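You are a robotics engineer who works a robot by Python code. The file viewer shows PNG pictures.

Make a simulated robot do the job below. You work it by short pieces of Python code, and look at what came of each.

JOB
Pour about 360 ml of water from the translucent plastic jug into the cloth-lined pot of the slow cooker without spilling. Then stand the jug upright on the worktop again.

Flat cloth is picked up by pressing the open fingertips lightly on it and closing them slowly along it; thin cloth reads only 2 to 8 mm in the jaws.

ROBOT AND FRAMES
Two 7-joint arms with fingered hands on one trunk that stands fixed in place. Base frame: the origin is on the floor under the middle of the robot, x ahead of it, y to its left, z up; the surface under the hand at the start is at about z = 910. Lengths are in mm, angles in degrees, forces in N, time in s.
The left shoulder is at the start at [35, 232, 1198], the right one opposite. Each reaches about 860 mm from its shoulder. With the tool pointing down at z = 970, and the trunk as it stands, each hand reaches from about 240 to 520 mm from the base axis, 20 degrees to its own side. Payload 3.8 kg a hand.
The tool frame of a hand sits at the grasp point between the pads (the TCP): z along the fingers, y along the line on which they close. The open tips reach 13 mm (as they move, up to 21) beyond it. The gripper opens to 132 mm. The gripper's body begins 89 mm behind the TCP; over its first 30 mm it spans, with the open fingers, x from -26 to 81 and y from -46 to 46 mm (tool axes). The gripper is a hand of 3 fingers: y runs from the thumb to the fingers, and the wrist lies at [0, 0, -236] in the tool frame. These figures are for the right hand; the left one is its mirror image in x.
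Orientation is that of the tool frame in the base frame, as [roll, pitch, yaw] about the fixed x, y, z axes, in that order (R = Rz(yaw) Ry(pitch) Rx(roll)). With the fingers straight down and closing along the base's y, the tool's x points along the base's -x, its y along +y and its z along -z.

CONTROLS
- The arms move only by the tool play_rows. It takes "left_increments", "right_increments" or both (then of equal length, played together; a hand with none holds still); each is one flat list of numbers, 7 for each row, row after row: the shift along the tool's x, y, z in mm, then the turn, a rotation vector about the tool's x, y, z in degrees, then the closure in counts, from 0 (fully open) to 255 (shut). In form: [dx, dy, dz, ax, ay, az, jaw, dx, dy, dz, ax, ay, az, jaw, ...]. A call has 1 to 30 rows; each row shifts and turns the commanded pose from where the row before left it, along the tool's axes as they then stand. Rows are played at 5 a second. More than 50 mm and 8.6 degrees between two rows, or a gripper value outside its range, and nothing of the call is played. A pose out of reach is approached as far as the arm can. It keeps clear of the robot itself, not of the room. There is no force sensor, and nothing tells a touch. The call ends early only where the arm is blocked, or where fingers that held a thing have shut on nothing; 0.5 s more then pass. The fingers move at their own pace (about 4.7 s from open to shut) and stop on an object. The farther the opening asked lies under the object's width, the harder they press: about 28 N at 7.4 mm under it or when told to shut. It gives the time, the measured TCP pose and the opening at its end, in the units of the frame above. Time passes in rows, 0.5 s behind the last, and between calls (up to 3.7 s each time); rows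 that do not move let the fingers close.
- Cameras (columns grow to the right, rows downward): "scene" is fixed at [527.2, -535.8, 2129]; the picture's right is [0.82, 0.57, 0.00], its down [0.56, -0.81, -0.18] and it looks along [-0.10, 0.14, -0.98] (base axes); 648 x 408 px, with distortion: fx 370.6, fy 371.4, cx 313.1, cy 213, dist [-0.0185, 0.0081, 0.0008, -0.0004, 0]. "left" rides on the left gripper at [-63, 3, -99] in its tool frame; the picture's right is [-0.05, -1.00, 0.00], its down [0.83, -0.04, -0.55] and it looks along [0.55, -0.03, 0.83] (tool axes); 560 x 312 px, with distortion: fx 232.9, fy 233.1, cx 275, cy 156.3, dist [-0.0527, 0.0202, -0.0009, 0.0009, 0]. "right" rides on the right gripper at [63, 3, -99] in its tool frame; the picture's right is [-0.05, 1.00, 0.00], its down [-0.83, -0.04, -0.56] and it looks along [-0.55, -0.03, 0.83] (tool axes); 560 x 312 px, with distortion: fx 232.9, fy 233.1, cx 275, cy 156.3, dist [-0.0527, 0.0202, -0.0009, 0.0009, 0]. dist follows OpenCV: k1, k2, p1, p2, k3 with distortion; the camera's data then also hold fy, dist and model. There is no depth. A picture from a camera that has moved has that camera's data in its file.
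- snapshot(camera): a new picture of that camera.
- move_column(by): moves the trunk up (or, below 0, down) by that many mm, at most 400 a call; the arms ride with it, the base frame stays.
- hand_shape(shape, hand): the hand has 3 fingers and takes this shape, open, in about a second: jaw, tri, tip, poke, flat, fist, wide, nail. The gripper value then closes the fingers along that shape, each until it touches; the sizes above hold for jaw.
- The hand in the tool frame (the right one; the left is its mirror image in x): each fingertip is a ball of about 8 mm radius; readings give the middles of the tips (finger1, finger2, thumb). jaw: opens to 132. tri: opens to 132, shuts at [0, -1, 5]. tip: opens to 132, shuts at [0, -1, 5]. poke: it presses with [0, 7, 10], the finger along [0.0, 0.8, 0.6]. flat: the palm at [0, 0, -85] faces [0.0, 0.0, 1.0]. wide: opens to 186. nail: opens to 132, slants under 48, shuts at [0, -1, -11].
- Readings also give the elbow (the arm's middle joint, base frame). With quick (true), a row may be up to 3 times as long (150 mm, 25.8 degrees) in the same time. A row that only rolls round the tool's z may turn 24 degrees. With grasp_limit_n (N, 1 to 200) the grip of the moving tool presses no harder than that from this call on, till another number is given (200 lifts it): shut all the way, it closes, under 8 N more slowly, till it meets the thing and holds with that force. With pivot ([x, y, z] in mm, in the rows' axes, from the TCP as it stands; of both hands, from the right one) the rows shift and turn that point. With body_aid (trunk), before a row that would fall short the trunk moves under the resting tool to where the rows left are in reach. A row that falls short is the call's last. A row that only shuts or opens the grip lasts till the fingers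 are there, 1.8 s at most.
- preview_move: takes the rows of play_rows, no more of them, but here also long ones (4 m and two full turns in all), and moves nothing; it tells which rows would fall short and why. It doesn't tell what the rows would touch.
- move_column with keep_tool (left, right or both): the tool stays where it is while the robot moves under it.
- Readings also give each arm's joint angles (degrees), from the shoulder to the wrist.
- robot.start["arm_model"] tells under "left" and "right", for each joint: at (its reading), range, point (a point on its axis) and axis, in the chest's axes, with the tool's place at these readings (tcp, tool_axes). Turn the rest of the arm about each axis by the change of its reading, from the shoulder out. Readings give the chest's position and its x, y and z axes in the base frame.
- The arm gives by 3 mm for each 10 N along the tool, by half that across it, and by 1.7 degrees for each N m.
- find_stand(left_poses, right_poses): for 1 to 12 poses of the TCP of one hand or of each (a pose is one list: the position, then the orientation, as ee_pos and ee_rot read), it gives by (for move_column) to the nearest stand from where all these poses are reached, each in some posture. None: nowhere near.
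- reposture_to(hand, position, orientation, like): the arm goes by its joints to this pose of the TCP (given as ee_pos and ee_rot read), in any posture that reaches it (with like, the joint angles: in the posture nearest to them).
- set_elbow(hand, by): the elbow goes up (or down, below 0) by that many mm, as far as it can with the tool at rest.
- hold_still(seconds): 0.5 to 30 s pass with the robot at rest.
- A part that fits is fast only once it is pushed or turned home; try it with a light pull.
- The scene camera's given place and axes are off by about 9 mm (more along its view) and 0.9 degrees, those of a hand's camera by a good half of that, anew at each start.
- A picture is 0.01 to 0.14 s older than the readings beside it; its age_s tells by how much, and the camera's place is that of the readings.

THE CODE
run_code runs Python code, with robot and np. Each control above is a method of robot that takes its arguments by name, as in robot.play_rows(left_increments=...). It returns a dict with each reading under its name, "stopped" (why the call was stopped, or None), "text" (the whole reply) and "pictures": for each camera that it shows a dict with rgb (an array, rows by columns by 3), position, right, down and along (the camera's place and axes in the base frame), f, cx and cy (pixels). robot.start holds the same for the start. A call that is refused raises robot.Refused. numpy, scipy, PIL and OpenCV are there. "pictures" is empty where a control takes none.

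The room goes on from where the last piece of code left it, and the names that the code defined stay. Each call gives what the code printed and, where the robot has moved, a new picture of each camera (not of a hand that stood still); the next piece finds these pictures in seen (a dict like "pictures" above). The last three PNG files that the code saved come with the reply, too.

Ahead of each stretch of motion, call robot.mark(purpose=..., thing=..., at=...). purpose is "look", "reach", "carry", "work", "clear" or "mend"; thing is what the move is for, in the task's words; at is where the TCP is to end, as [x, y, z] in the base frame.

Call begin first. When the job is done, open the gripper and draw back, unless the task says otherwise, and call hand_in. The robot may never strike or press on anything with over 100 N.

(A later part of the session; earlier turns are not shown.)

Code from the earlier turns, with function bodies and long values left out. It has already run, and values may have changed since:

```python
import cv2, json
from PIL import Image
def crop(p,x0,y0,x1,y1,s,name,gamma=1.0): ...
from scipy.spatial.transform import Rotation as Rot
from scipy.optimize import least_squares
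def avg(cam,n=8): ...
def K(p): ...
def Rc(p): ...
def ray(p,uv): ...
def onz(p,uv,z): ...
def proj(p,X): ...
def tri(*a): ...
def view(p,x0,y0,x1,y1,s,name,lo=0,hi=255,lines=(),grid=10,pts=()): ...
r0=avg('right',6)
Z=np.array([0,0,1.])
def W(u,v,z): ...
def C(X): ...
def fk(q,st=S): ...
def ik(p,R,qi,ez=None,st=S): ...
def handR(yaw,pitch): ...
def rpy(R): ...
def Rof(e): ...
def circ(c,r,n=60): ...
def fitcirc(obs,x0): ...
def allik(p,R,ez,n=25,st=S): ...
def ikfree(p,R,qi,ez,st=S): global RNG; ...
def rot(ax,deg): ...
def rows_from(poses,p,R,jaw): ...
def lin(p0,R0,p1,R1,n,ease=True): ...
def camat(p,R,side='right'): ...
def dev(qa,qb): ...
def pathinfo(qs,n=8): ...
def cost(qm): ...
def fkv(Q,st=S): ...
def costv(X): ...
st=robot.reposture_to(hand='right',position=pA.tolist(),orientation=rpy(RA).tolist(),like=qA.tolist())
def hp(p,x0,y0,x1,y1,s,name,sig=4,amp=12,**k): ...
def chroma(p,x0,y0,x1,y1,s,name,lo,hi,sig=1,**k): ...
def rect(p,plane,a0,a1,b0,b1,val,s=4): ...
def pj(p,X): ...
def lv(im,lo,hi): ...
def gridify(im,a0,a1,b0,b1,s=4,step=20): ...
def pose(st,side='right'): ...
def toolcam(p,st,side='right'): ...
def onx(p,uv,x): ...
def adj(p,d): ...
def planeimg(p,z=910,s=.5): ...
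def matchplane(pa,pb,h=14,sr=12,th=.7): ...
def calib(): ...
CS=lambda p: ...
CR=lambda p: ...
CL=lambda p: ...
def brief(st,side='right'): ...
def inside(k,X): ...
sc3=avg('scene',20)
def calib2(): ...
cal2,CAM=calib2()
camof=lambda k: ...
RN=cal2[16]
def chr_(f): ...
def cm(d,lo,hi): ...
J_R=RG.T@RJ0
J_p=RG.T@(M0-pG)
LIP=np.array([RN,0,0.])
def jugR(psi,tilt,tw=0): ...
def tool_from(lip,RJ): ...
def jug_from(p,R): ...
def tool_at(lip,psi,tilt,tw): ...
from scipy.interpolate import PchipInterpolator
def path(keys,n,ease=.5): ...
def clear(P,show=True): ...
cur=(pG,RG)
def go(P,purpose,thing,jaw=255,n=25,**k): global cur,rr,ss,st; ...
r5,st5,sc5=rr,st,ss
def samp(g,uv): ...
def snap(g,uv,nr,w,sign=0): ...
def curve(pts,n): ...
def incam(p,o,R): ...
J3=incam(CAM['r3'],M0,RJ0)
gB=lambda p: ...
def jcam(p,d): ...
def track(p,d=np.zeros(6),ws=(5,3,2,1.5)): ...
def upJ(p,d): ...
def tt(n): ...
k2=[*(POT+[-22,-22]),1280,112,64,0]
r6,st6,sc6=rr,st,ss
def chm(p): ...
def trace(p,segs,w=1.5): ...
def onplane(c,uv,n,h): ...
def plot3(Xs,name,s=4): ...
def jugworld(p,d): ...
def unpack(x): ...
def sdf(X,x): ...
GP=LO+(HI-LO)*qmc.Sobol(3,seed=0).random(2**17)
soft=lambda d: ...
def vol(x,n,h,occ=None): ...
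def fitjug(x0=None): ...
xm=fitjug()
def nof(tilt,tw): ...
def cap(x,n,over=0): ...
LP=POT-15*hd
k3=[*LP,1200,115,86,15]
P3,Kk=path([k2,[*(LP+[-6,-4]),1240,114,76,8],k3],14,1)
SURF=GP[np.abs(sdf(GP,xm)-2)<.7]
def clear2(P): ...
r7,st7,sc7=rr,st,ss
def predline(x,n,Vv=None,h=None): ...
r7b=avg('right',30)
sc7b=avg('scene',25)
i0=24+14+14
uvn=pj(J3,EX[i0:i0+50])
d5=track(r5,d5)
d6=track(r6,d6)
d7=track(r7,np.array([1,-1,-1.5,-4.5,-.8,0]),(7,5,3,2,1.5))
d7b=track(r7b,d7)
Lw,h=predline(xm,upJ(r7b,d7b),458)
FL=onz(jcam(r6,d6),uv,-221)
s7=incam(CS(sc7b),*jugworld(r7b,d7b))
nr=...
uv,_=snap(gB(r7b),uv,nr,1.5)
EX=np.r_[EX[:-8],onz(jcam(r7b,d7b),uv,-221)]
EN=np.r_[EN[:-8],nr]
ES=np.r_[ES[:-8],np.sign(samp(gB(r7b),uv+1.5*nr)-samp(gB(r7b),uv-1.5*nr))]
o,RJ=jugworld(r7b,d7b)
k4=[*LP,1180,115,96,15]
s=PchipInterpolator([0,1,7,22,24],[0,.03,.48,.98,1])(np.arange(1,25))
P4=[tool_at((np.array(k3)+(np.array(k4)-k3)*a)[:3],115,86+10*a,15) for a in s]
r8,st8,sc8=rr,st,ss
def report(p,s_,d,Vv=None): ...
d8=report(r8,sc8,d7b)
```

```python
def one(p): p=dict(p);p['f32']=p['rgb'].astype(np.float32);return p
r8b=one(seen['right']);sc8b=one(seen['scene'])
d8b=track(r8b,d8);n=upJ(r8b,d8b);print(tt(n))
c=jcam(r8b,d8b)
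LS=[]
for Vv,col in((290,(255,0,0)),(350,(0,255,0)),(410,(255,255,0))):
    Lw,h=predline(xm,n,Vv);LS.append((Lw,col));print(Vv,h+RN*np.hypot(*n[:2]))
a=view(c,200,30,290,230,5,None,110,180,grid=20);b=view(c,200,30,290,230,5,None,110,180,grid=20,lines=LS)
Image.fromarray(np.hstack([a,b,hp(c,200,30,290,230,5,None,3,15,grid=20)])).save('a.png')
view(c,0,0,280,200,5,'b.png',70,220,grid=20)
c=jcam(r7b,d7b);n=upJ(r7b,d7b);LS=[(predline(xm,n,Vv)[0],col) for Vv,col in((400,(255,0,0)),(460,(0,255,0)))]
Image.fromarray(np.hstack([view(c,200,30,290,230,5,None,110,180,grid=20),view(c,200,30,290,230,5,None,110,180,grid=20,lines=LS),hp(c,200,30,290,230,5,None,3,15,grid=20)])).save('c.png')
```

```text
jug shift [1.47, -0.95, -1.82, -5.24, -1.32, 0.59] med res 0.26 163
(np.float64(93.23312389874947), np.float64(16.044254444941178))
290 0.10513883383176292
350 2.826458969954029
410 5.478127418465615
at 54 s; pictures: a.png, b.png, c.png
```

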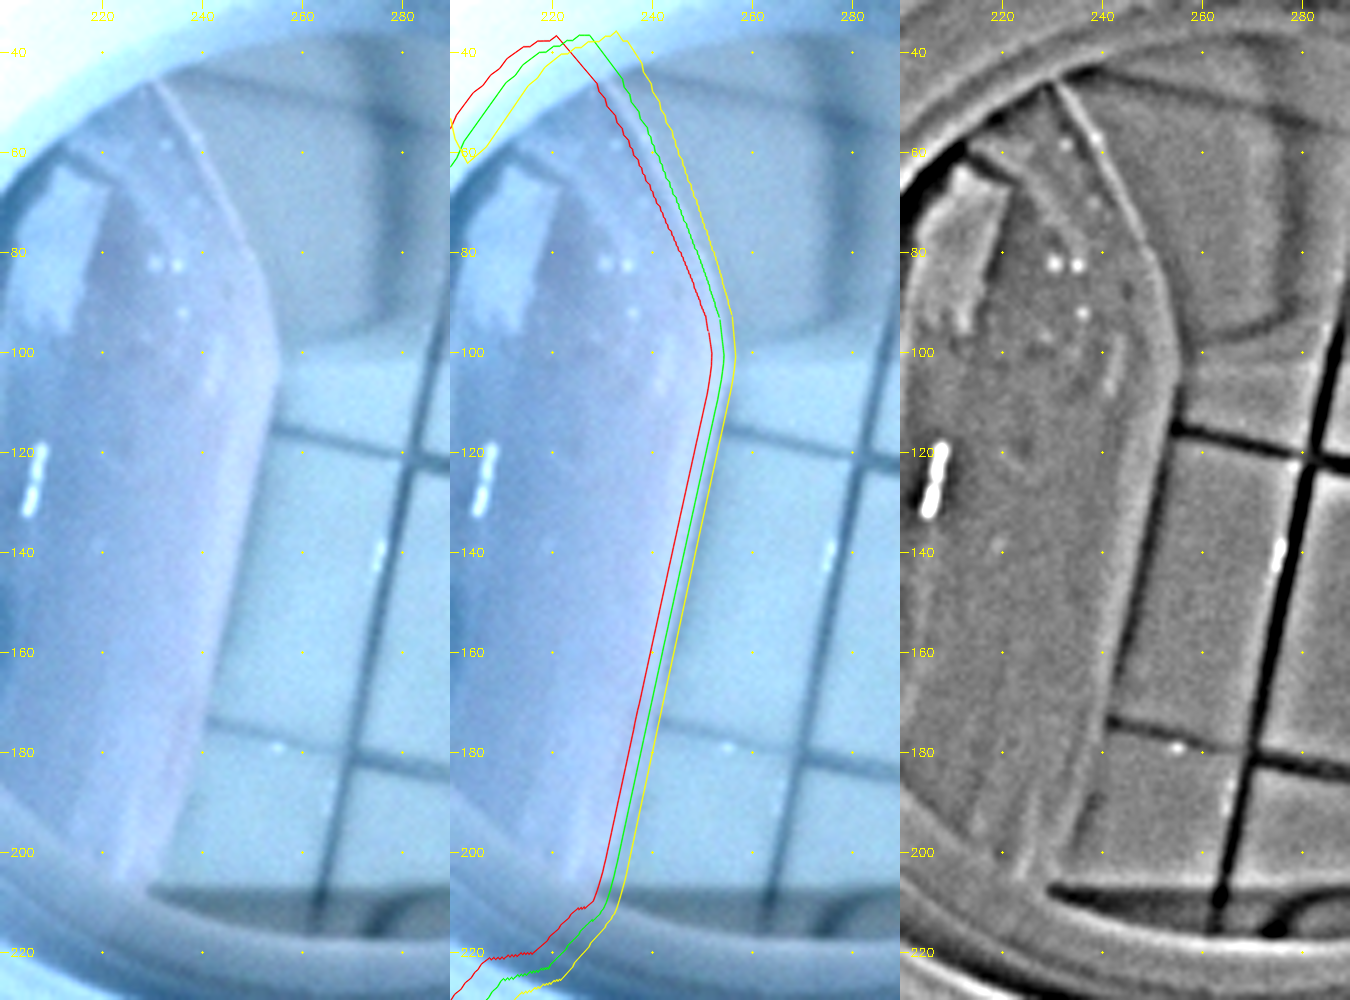

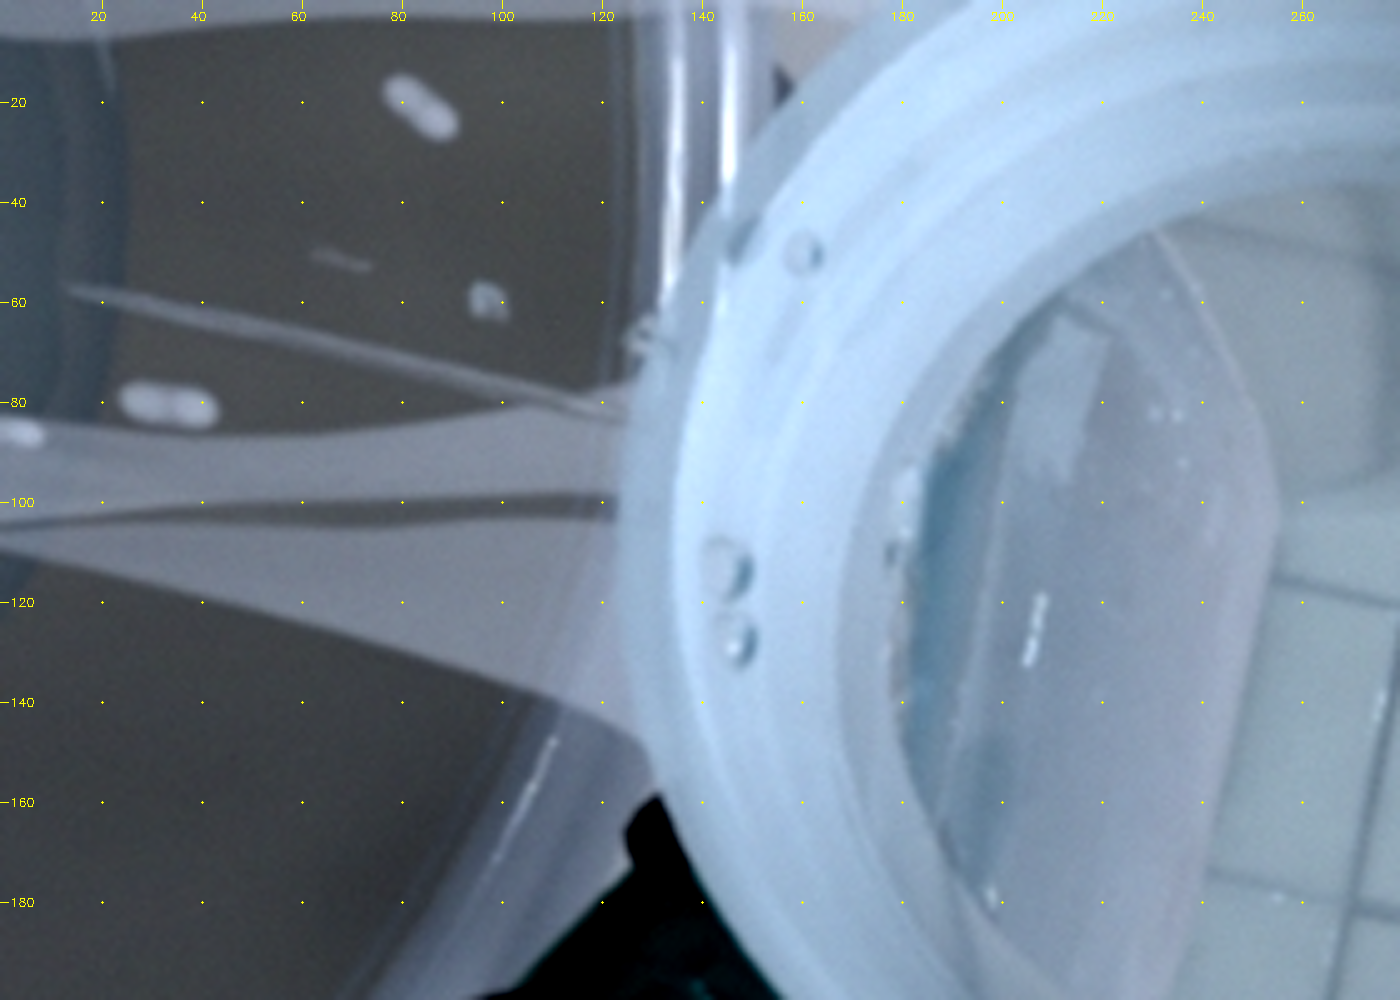

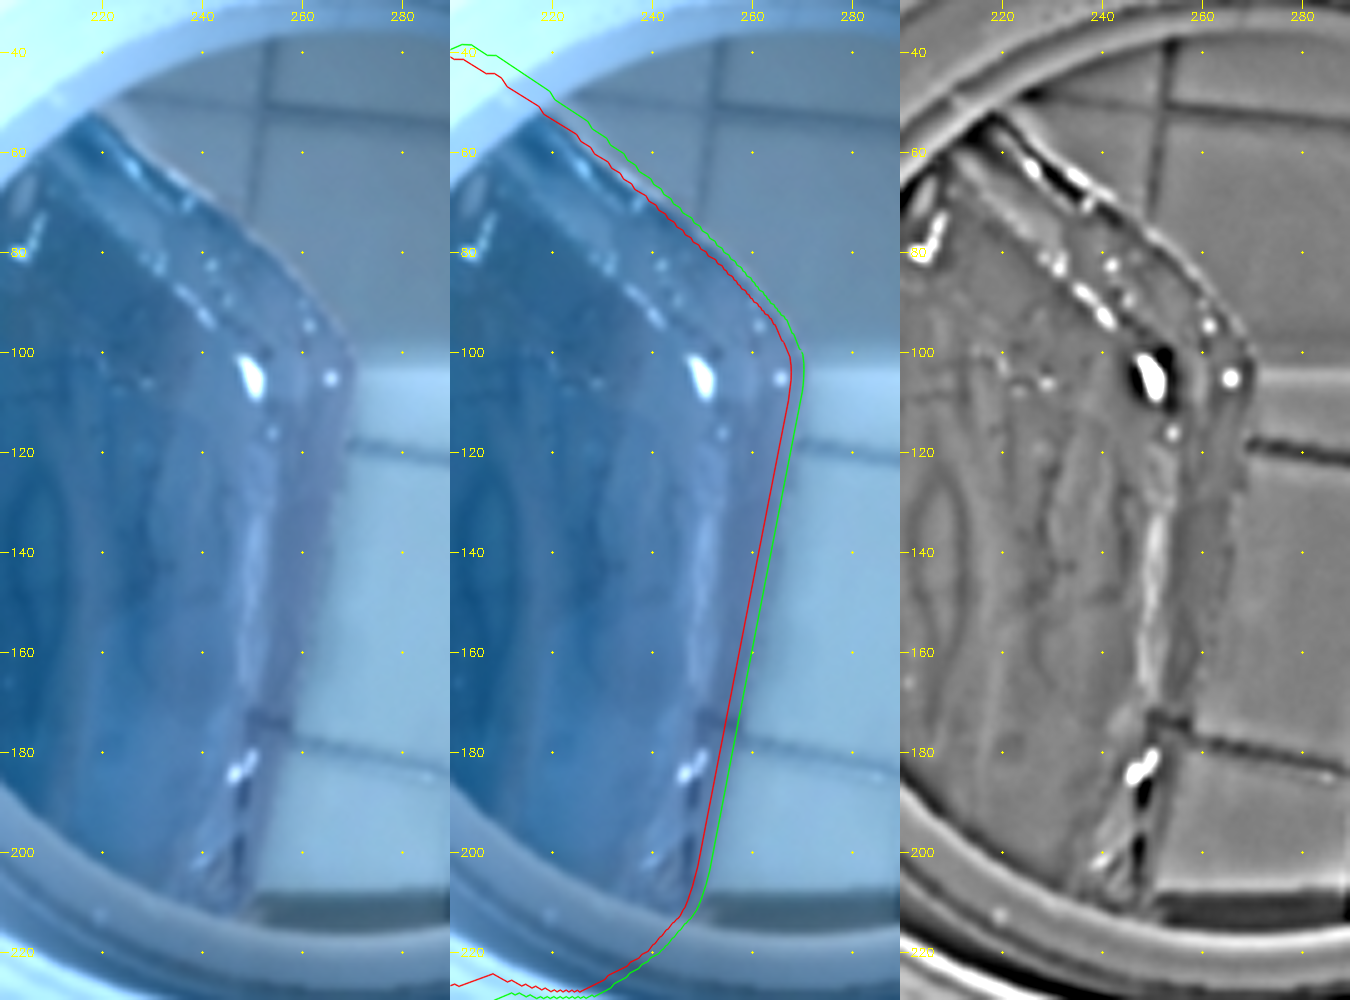

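```python
def sill(n):
    return max(-RN*np.hypot(*n[:2]),-29.0*np.hypot(*n[:2])-23*n[2])
occ=soft(sdf(GP,xm))
print('now',vol(xm,upJ(r8b,d8b),sill(upJ(r8b,d8b))+.5,occ))
for tw in(16,24,32):print(tw,[(t,round(vol(xm,nof(t,tw),sill(nof(t,tw))+.5,occ)),round(vol(xm,nof(t,tw),sill(nof(t,tw))+3,occ))) for t in range(96,109)])
ims=[chroma(s,372,200,416,270,12,None,-2,9,.6) for s in(sc3,sc7b,sc8)]
Image.fromarray(np.hstack(ims)).save('a.png')
Image.fromarray(np.hstack([view(p,0,0,140,230,4,None,60,190,grid=20) for p in(r6,r7b,r8b)])).save('b.png')
Image.fromarray(np.hstack([chroma(r0,225,150,355,250,7,None,-2,9,.6),chroma(sc3,320,182,420,282,7,None,-2,9,.6)])).save('c.png')
```

```text
now 324.49718354994206
16 [(96, 217, 268), (97, 187, 233), (98, 158, 202), (99, 132, 174), (100, 109, 148), (101, 89, 124), (102, 73, 104), (103, 61, 88), (104, 52, 76), (105, 45, 66), (106, 39, 58), (107, 34, 52), (108, 31, 46)]
24 [(96, 239, 282), (97, 212, 253), (98, 186, 225), (99, 161, 199), (100, 138, 173), (101, 118, 150), (102, 97, 130), (103, 81, 110), (104, 68, 94), (105, 58, 81), (106, 50, 70), (107, 44, 62), (108, 39, 56)]
32 [(96, 265, 306), (97, 237, 278), (98, 211, 250), (99, 187, 224), (100, 163, 198), (101, 142, 175), (102, 122, 154), (103, 105, 134), (104, 88, 116), (105, 75, 100), (106, 64, 86), (107, 55, 75), (108, 48, 66)]
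at 54 s; pictures: a.png, b.png, c.png
```

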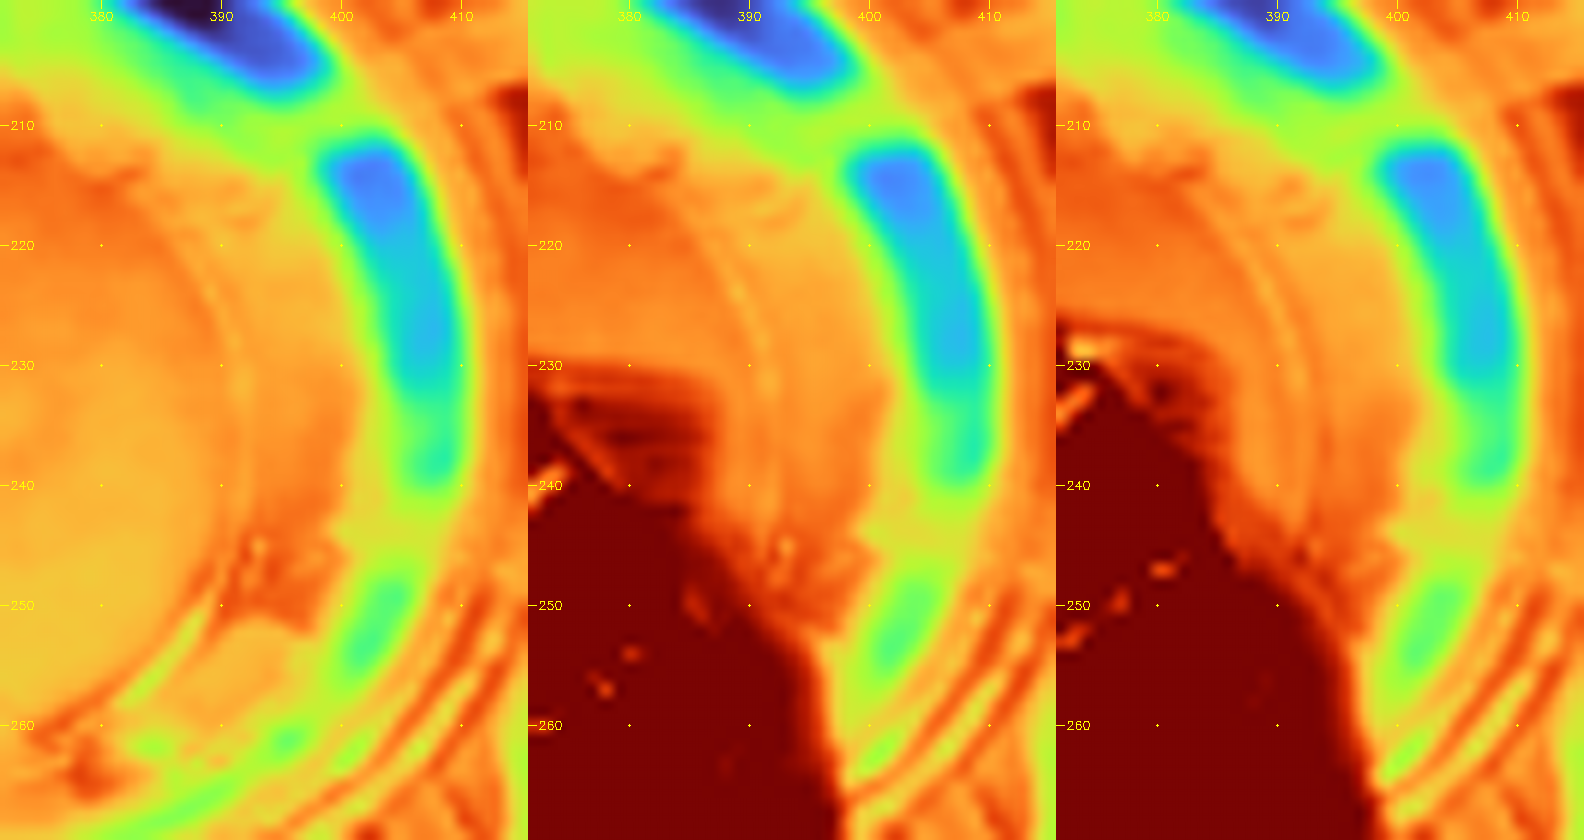

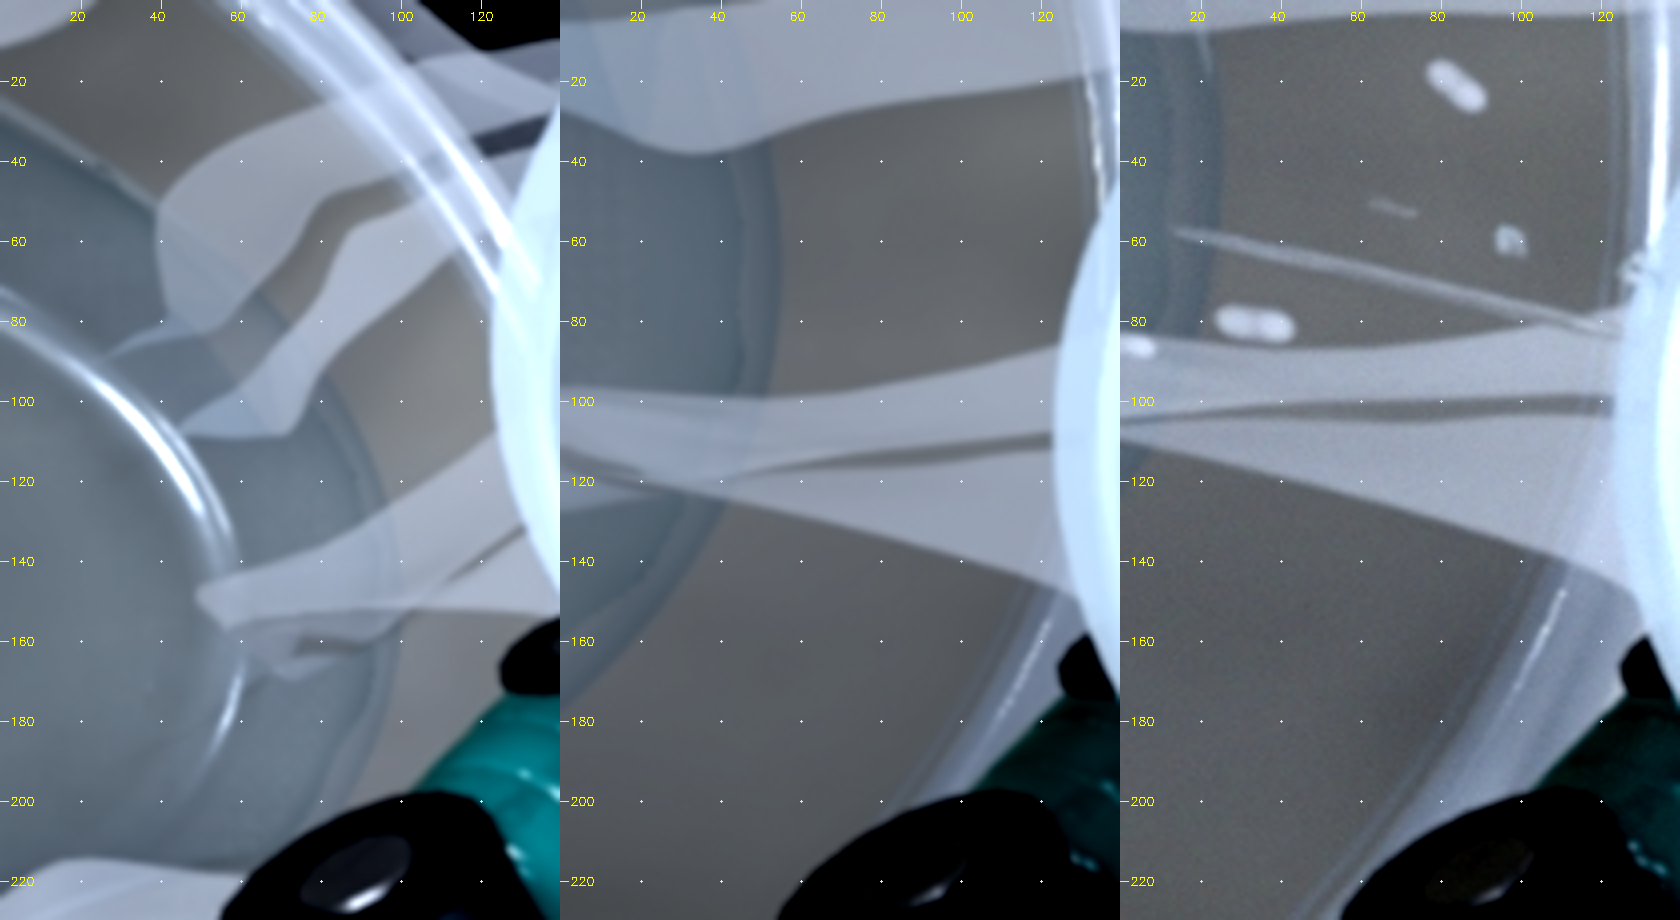

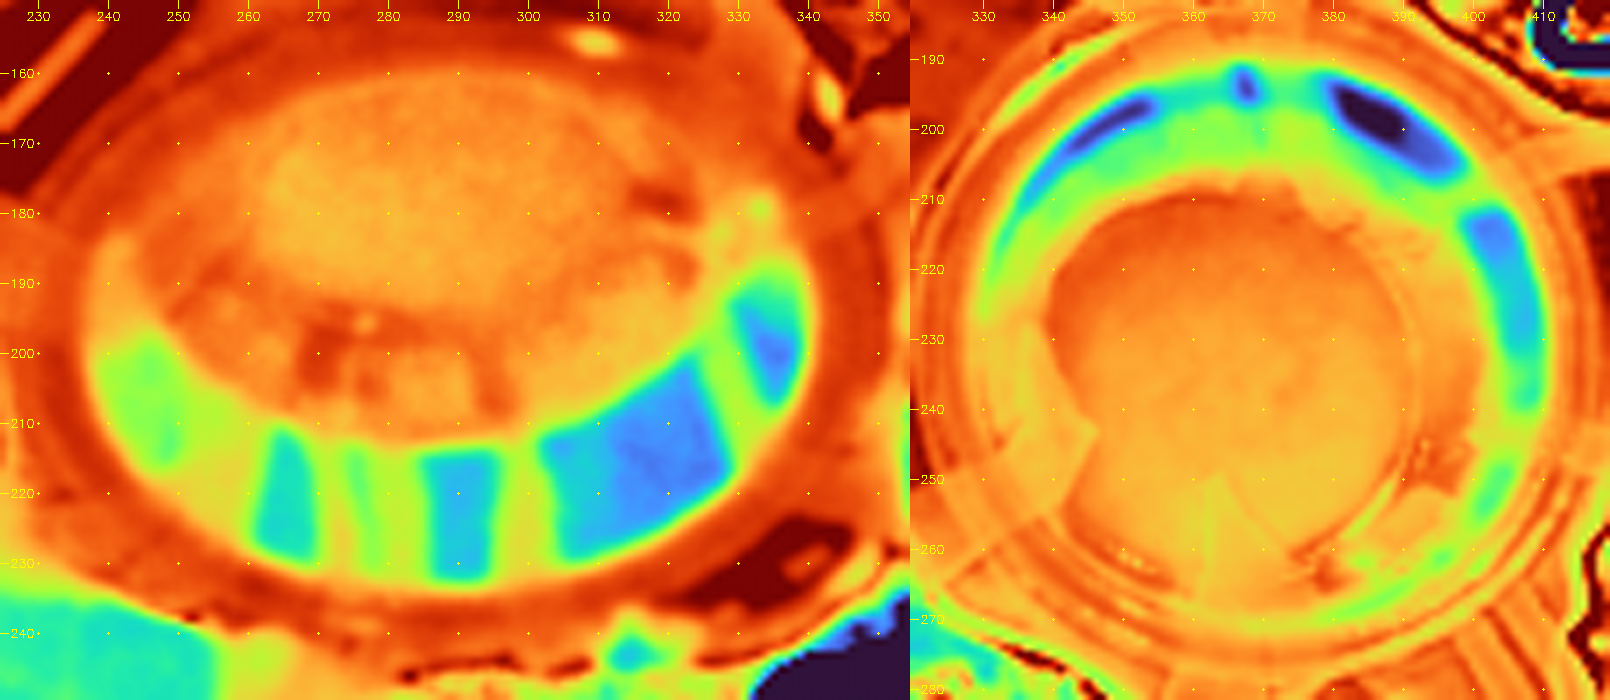

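```python
PW={'r6':(CR(r6),trace(r6,[[(58,66),(66,74)],[(79,92),(89,106),(95,120)],[(99,162),(95,180),(88,195)]],2.5)),
'r7':(CR(r7b),trace(r7b,[[(52.5,40),(55,65),(53,95)],[(43,129),(30,148),(15,163),(3,173)]],2.5)),
'r0':(CAM['r0'],trace(r0,[[(248,198),(255,205)],[(286,213),(294,212.7)],[(303,211),(313,206.5),(322,200)]],2)),
'sc':(CS(sc3),trace(sc3,[[(397,215),(400.5,222),(402.3,230),(402.7,238)],[(334.5,224),(340,214),(350,206.5)]],1.5))}
x,f=fitcirc(list(PW.values()),[575,-338,1010,100]);print(x,f.std(),f);PC=x
def level(c,uv,slope=.08):
    o=least_squares(lambda z:np.linalg.norm(onz(c,uv,z[0])[:,:2]-PC[:2],axis=1)-PC[3]-slope*(z[0]-PC[2]),[PC[2]]);return round(float(o.x[0]),2),round(float(o.fun.std()),2)
for k,(c,uv) in PW.items():print(k,level(c,uv))
print('r8',level(CR(r8b),trace(r8b,[[(24,20),(25,40),(23.5,60),(20,78)]],2.5)),'ml/mm',np.pi*PC[3]**2/1000)
# re-anchor the jug in the tool frame
def anchor(p,d):
    global J_R,J_p
    o,RJ=jugworld(p,d);J_R=cur[1].T@RJ;J_p=cur[1].T@(o-cur[0]);n=RJ.T@Z;t,w=tt(n);M=RJ@rot(Z,-w)@rot([0,1,0],-t)
    J_R=Rot.from_matrix(J_R).as_matrix()
    return [*(o+RJ@rot(Z,-w)@LIP),np.degrees(np.arctan2(M[1,0],M[0,0])),t,w]
J_R0,J_p0=J_R.copy(),J_p.copy()
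k8=anchor(r8b,d8b);print(np.array(k8),tool_at(k8[:3],*k8[3:])[0]-cur[0])
for psi in(110,115,120):
  for tw in(22,26,30):
    p,R=tool_at([*k8[:2],1172],psi,103,tw);q,e=ikfree(p,R,st8['right_joint angles'],1362,st8);print(psi,tw,q,round(e,1))
```

```text
[ 584.1 -341.4 1043.6  104.3] 2.5073924738012896 [-1.4 -2.  -2.1 -1.7 -1.6 -1.8 -1.6 -1.3 -1.3 -1.2 -1.1  1.4  1.5  1.9  2.2  2.5  3.   3.4  3.6 -2.9 -2.8 -2.7 -2.4 -2.4 -2.1 -2.1 -2.  -1.8 -1.7
 -1.6 -1.3 -1.1  0.8  1.   1.1  1.2  1.4  1.5  1.6  1.9  2.1  2.2  2.5  2.7  2.8  3.1  0.7  0.1 -1.5 -2.6 -2.2 -0.7  1.   1.6  2.4  2.7  3.6  6.5
  4.9 -1.7  2.9  0.5  1.8 -2.8 -2.9 -3.5 -4.8 -7.5]
r6 (1043.29, 2.03)
r7 (1043.4, 2.05)
r0 (1043.89, 1.98)
sc (1046.25, 3.88)
r8 (1044.69, 0.25) ml/mm 34.16226976857836
[ 577.4 -354.6 1179.4  119.4   93.2   16. ] [-0.  0.  0.]
110 22 [ -35.8  142.6   40.4  111.  -155.2   74.2  -83.9] 0.0
110 26 [ -36.   142.4   42.3  110.  -151.5   73.9  -89.8] 0.0
110 30 [ -36.3  142.5   44.3  108.8 -147.8   73.9  -95.7] 0.0
115 22 [ -33.6  140.5   37.4  111.9 -159.3   68.4  -82.9] 0.0
115 26 [ -33.8  140.3   39.4  111.  -155.2   68.   -89.2] 0.0
115 30 [ -34.1  140.3   41.5  109.9 -151.2   68.   -95.4] 0.0
120 22 [ -31.3  138.8   34.   112.3 -163.7   62.3  -81.3] 0.0
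120 26 [ -31.4  138.5   36.   111.5 -159.2   61.8  -88.1] 0.0
120 30 [ -31.8  138.5   38.2  110.6 -154.7   61.7  -94.8] 0.0
at 54 s; pictures: none, as the robot has not moved
```

```python
k9=[581,-361,1170,116,103,26]
P5,Kk=path([k8,k9],20,.5);clear2([P5[9],P5[-1]])
go(P5+[P5[-1]]*10,'work','pour water from the jug into the cloth-lined pot',n=1)
r9,st9,sc9=rr,st,ss
d9=report(r9,sc9,d8b,90)
```

```text
0 jug zmin 1153 vmax 893 hand zmin 1150
1 jug zmin 1153 vmax 895 hand zmin 1153
None 64.4 pos [608.7, -415.2, 1215.9] [ 136.8  724.  1215.9] rot [94.2, 28.0, 64.8] open 91.3 
 tips [[12.2, 52.8, 5.9], [-11.9, 55.0, 4.8], [-0.6, -57.0, 4.7]] 
 q [-33.5, 139.6, 38.0, 110.6, -157.2, 65.9, -88.4] elbow [-199.3  435.6 1360.5] chest [-2.9, -0.8, 1170.8]
 err [ 1.4 -0.3 -2. ] [-0.13, -0.12, 0.25] []
jug shift [0.43, -1.21, -2.18, -4.24, -1.03, 0.37] med res 0.28 137
tilt (np.float64(103.65478907492832), np.float64(25.444736112927)) cap 31.38893016658976 37.292181253521996 43.82608527872153
at 66 s; pictures: scene, right, a.png, b.png, c.png
```

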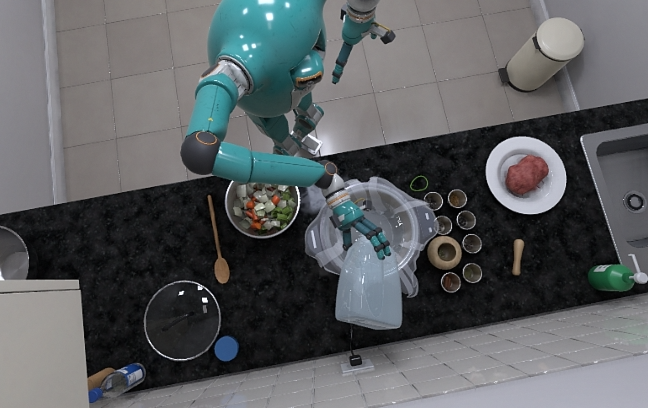

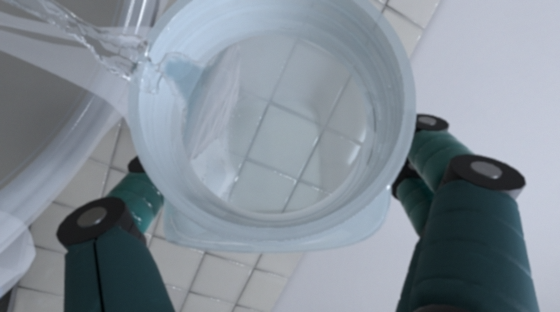

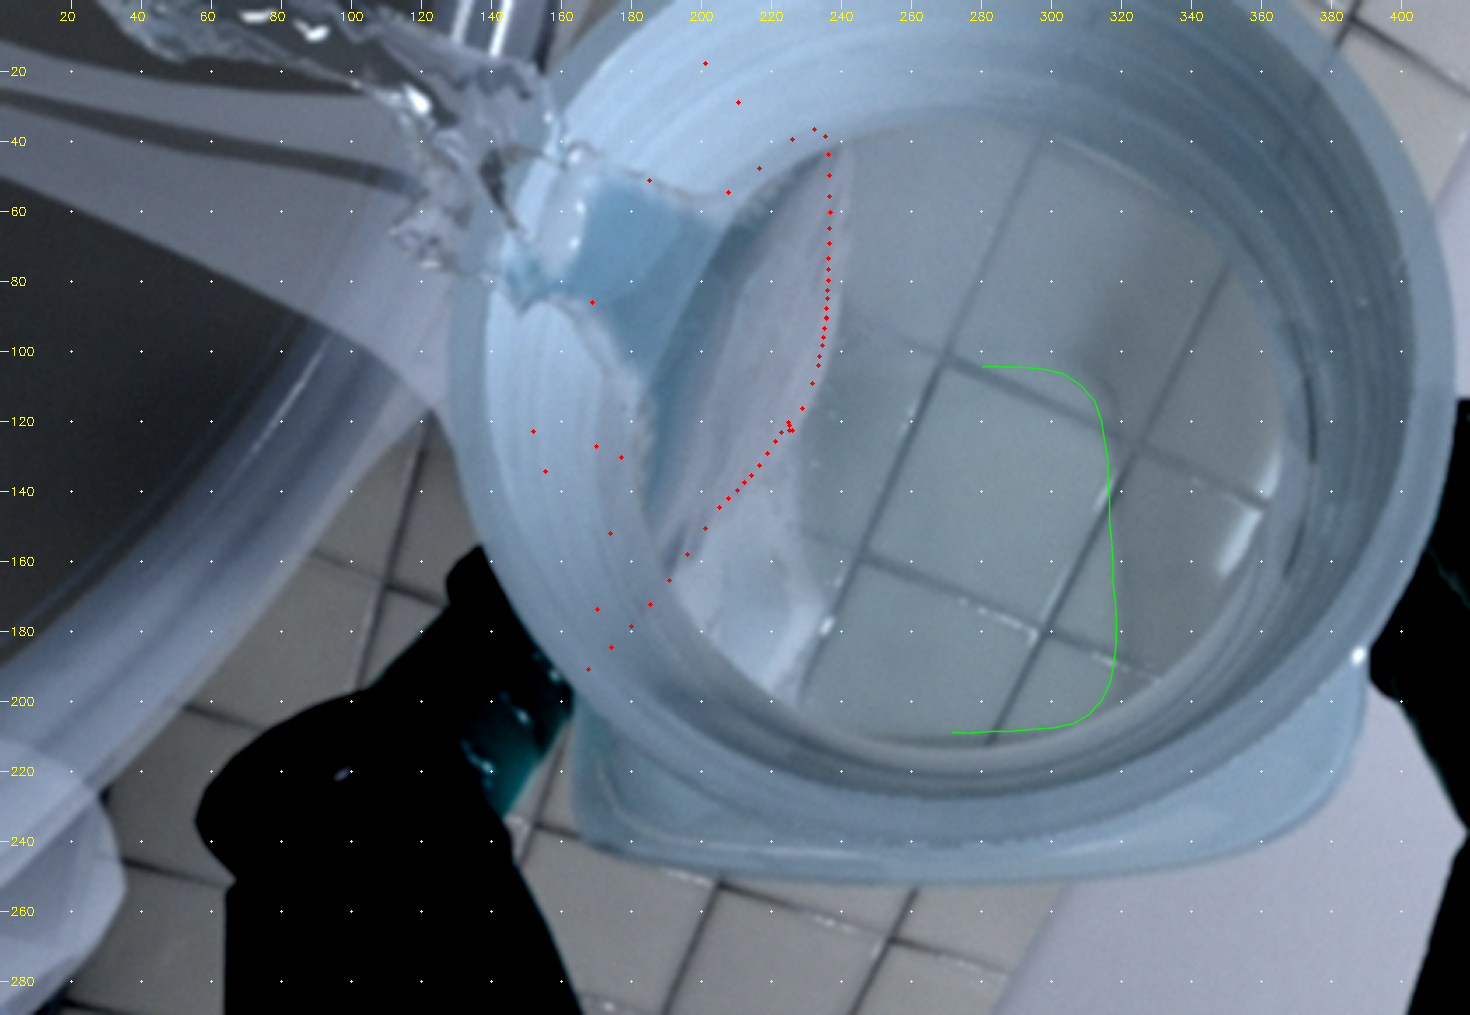

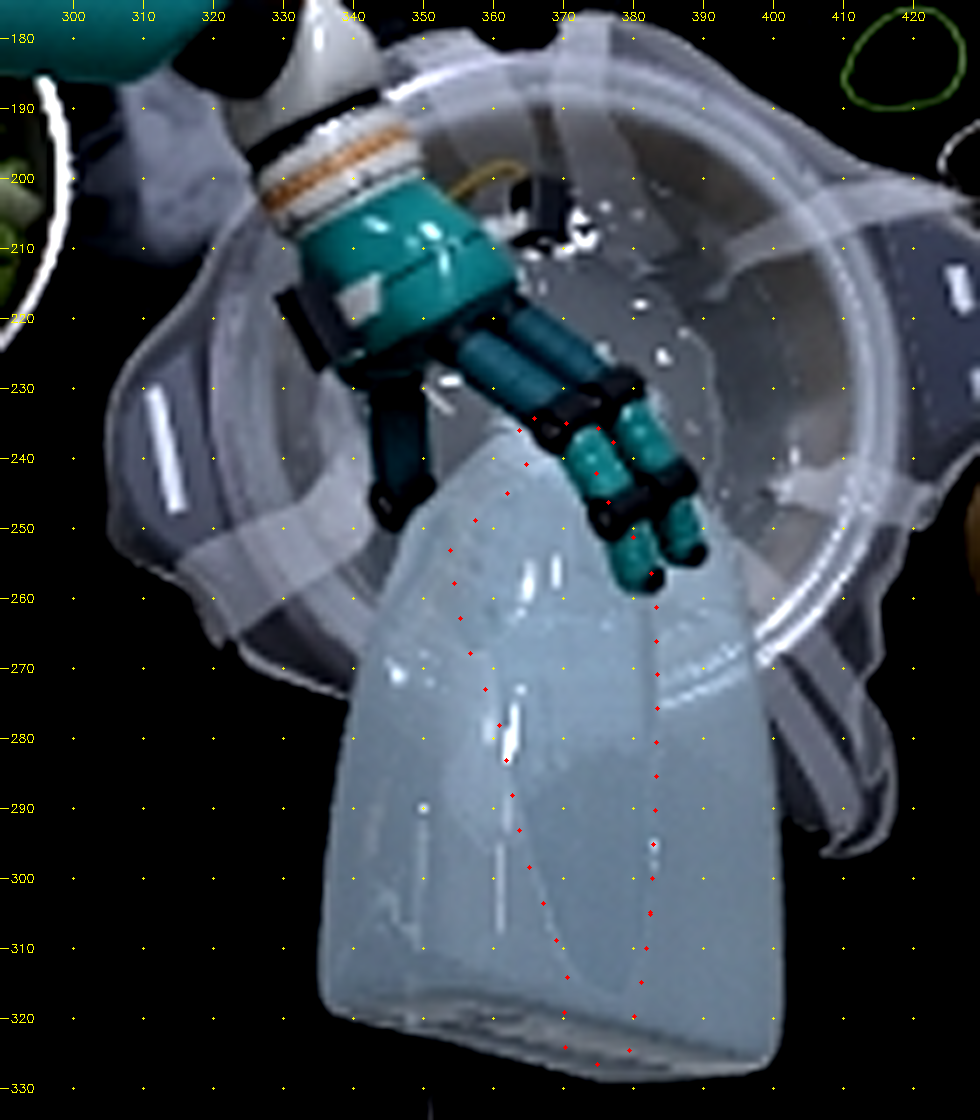

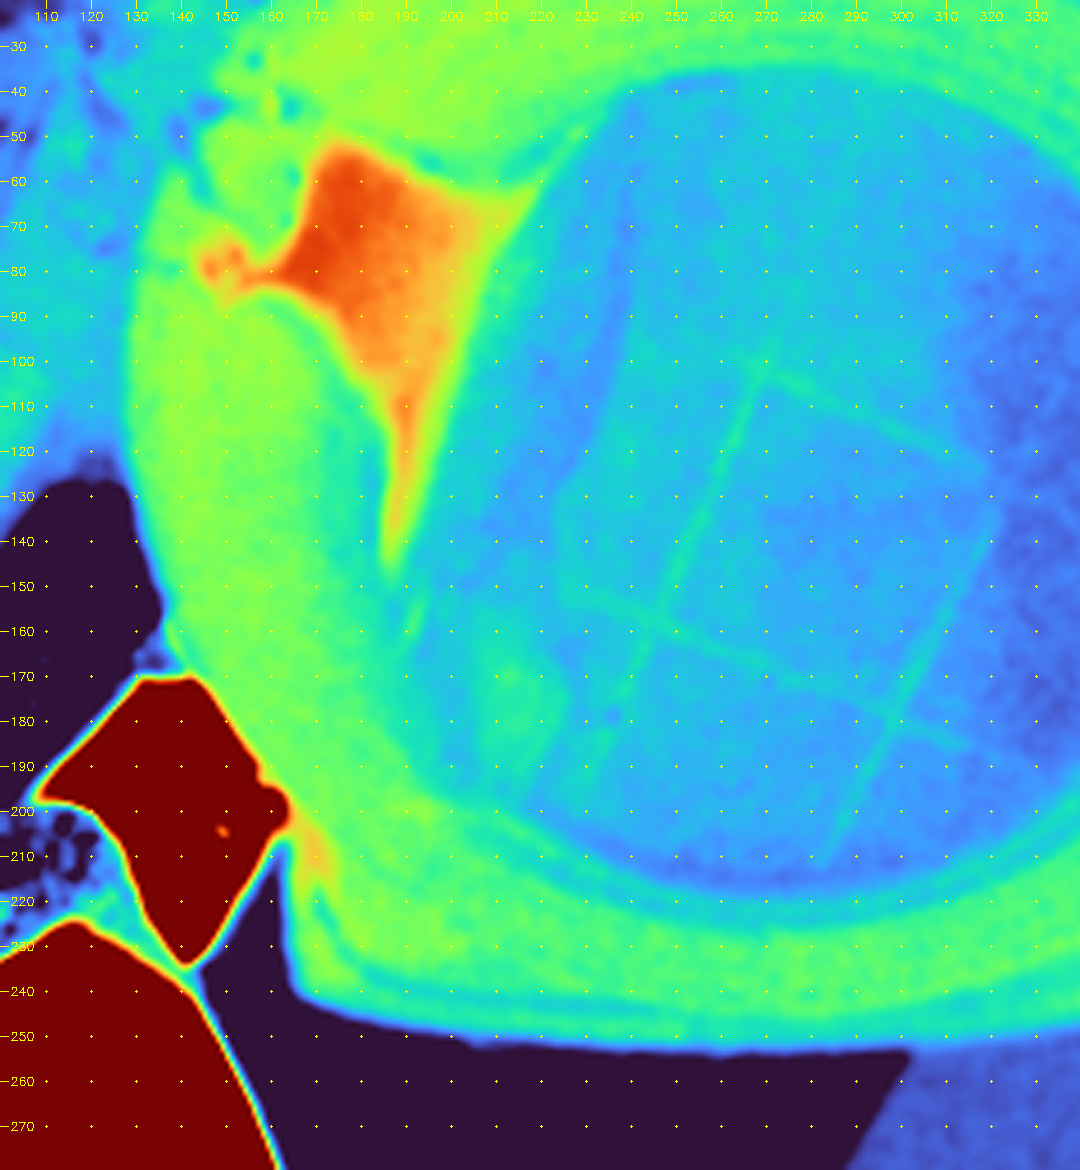

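```python
J_R,J_p=J_R0.copy(),J_p0.copy()
def keyof(p,R):
    o,RJ=jug_from(p,R);t,w=tt(RJ.T@Z);M=RJ@rot(Z,-w)@rot([0,1,0],-t)
    return [*(o+RJ@rot(Z,-w)@LIP),np.degrees(np.arctan2(M[1,0],M[0,0])),t,w]
kc=keyof(*cur);print(np.array(kc))
r9b=one(seen['right'])
P6,Kk=path([kc,[*LP,1210,114,86,13],k2],16,1)
go(P6+[P6[-1]]*2,'work','end the pour: tilt the jug back over the pot',n=1)
r10,st10,sc10=rr,st,ss
d10=report(r10,sc10,d9,90)
```

```text
[ 585.1 -358.7 1169.7  112.   106.5   24.3]
None 74.2 pos [582.5, -432.3, 1273.3] [ 106.2  717.6 1273.3] rot [108.4, -18.4, 63.8] open 91.3 
 tips [[12.2, 52.8, 5.9], [-11.9, 55.0, 4.8], [-0.6, -57.0, 4.7]] 
 q [-22.2, 125.4, 46.4, 107.1, -128.3, 55.0, -79.9] elbow [-276.5  428.  1341.1] chest [-2.8, -0.8, 1170.8]
 err [ 1.  -0.8 -1.3] [-0.29, 0.15, 0.09] []
jug shift [0.16, -0.49, -1.79, -2.57, -0.99, 0.75] med res 0.28 175
tilt (np.float64(62.88445116657532), np.float64(-0.20949512330805517)) cap 1768.852353130254 1785.8339290298497 1802.8034364323828
at 74 s; pictures: scene, right, a.png, b.png, c.png
```

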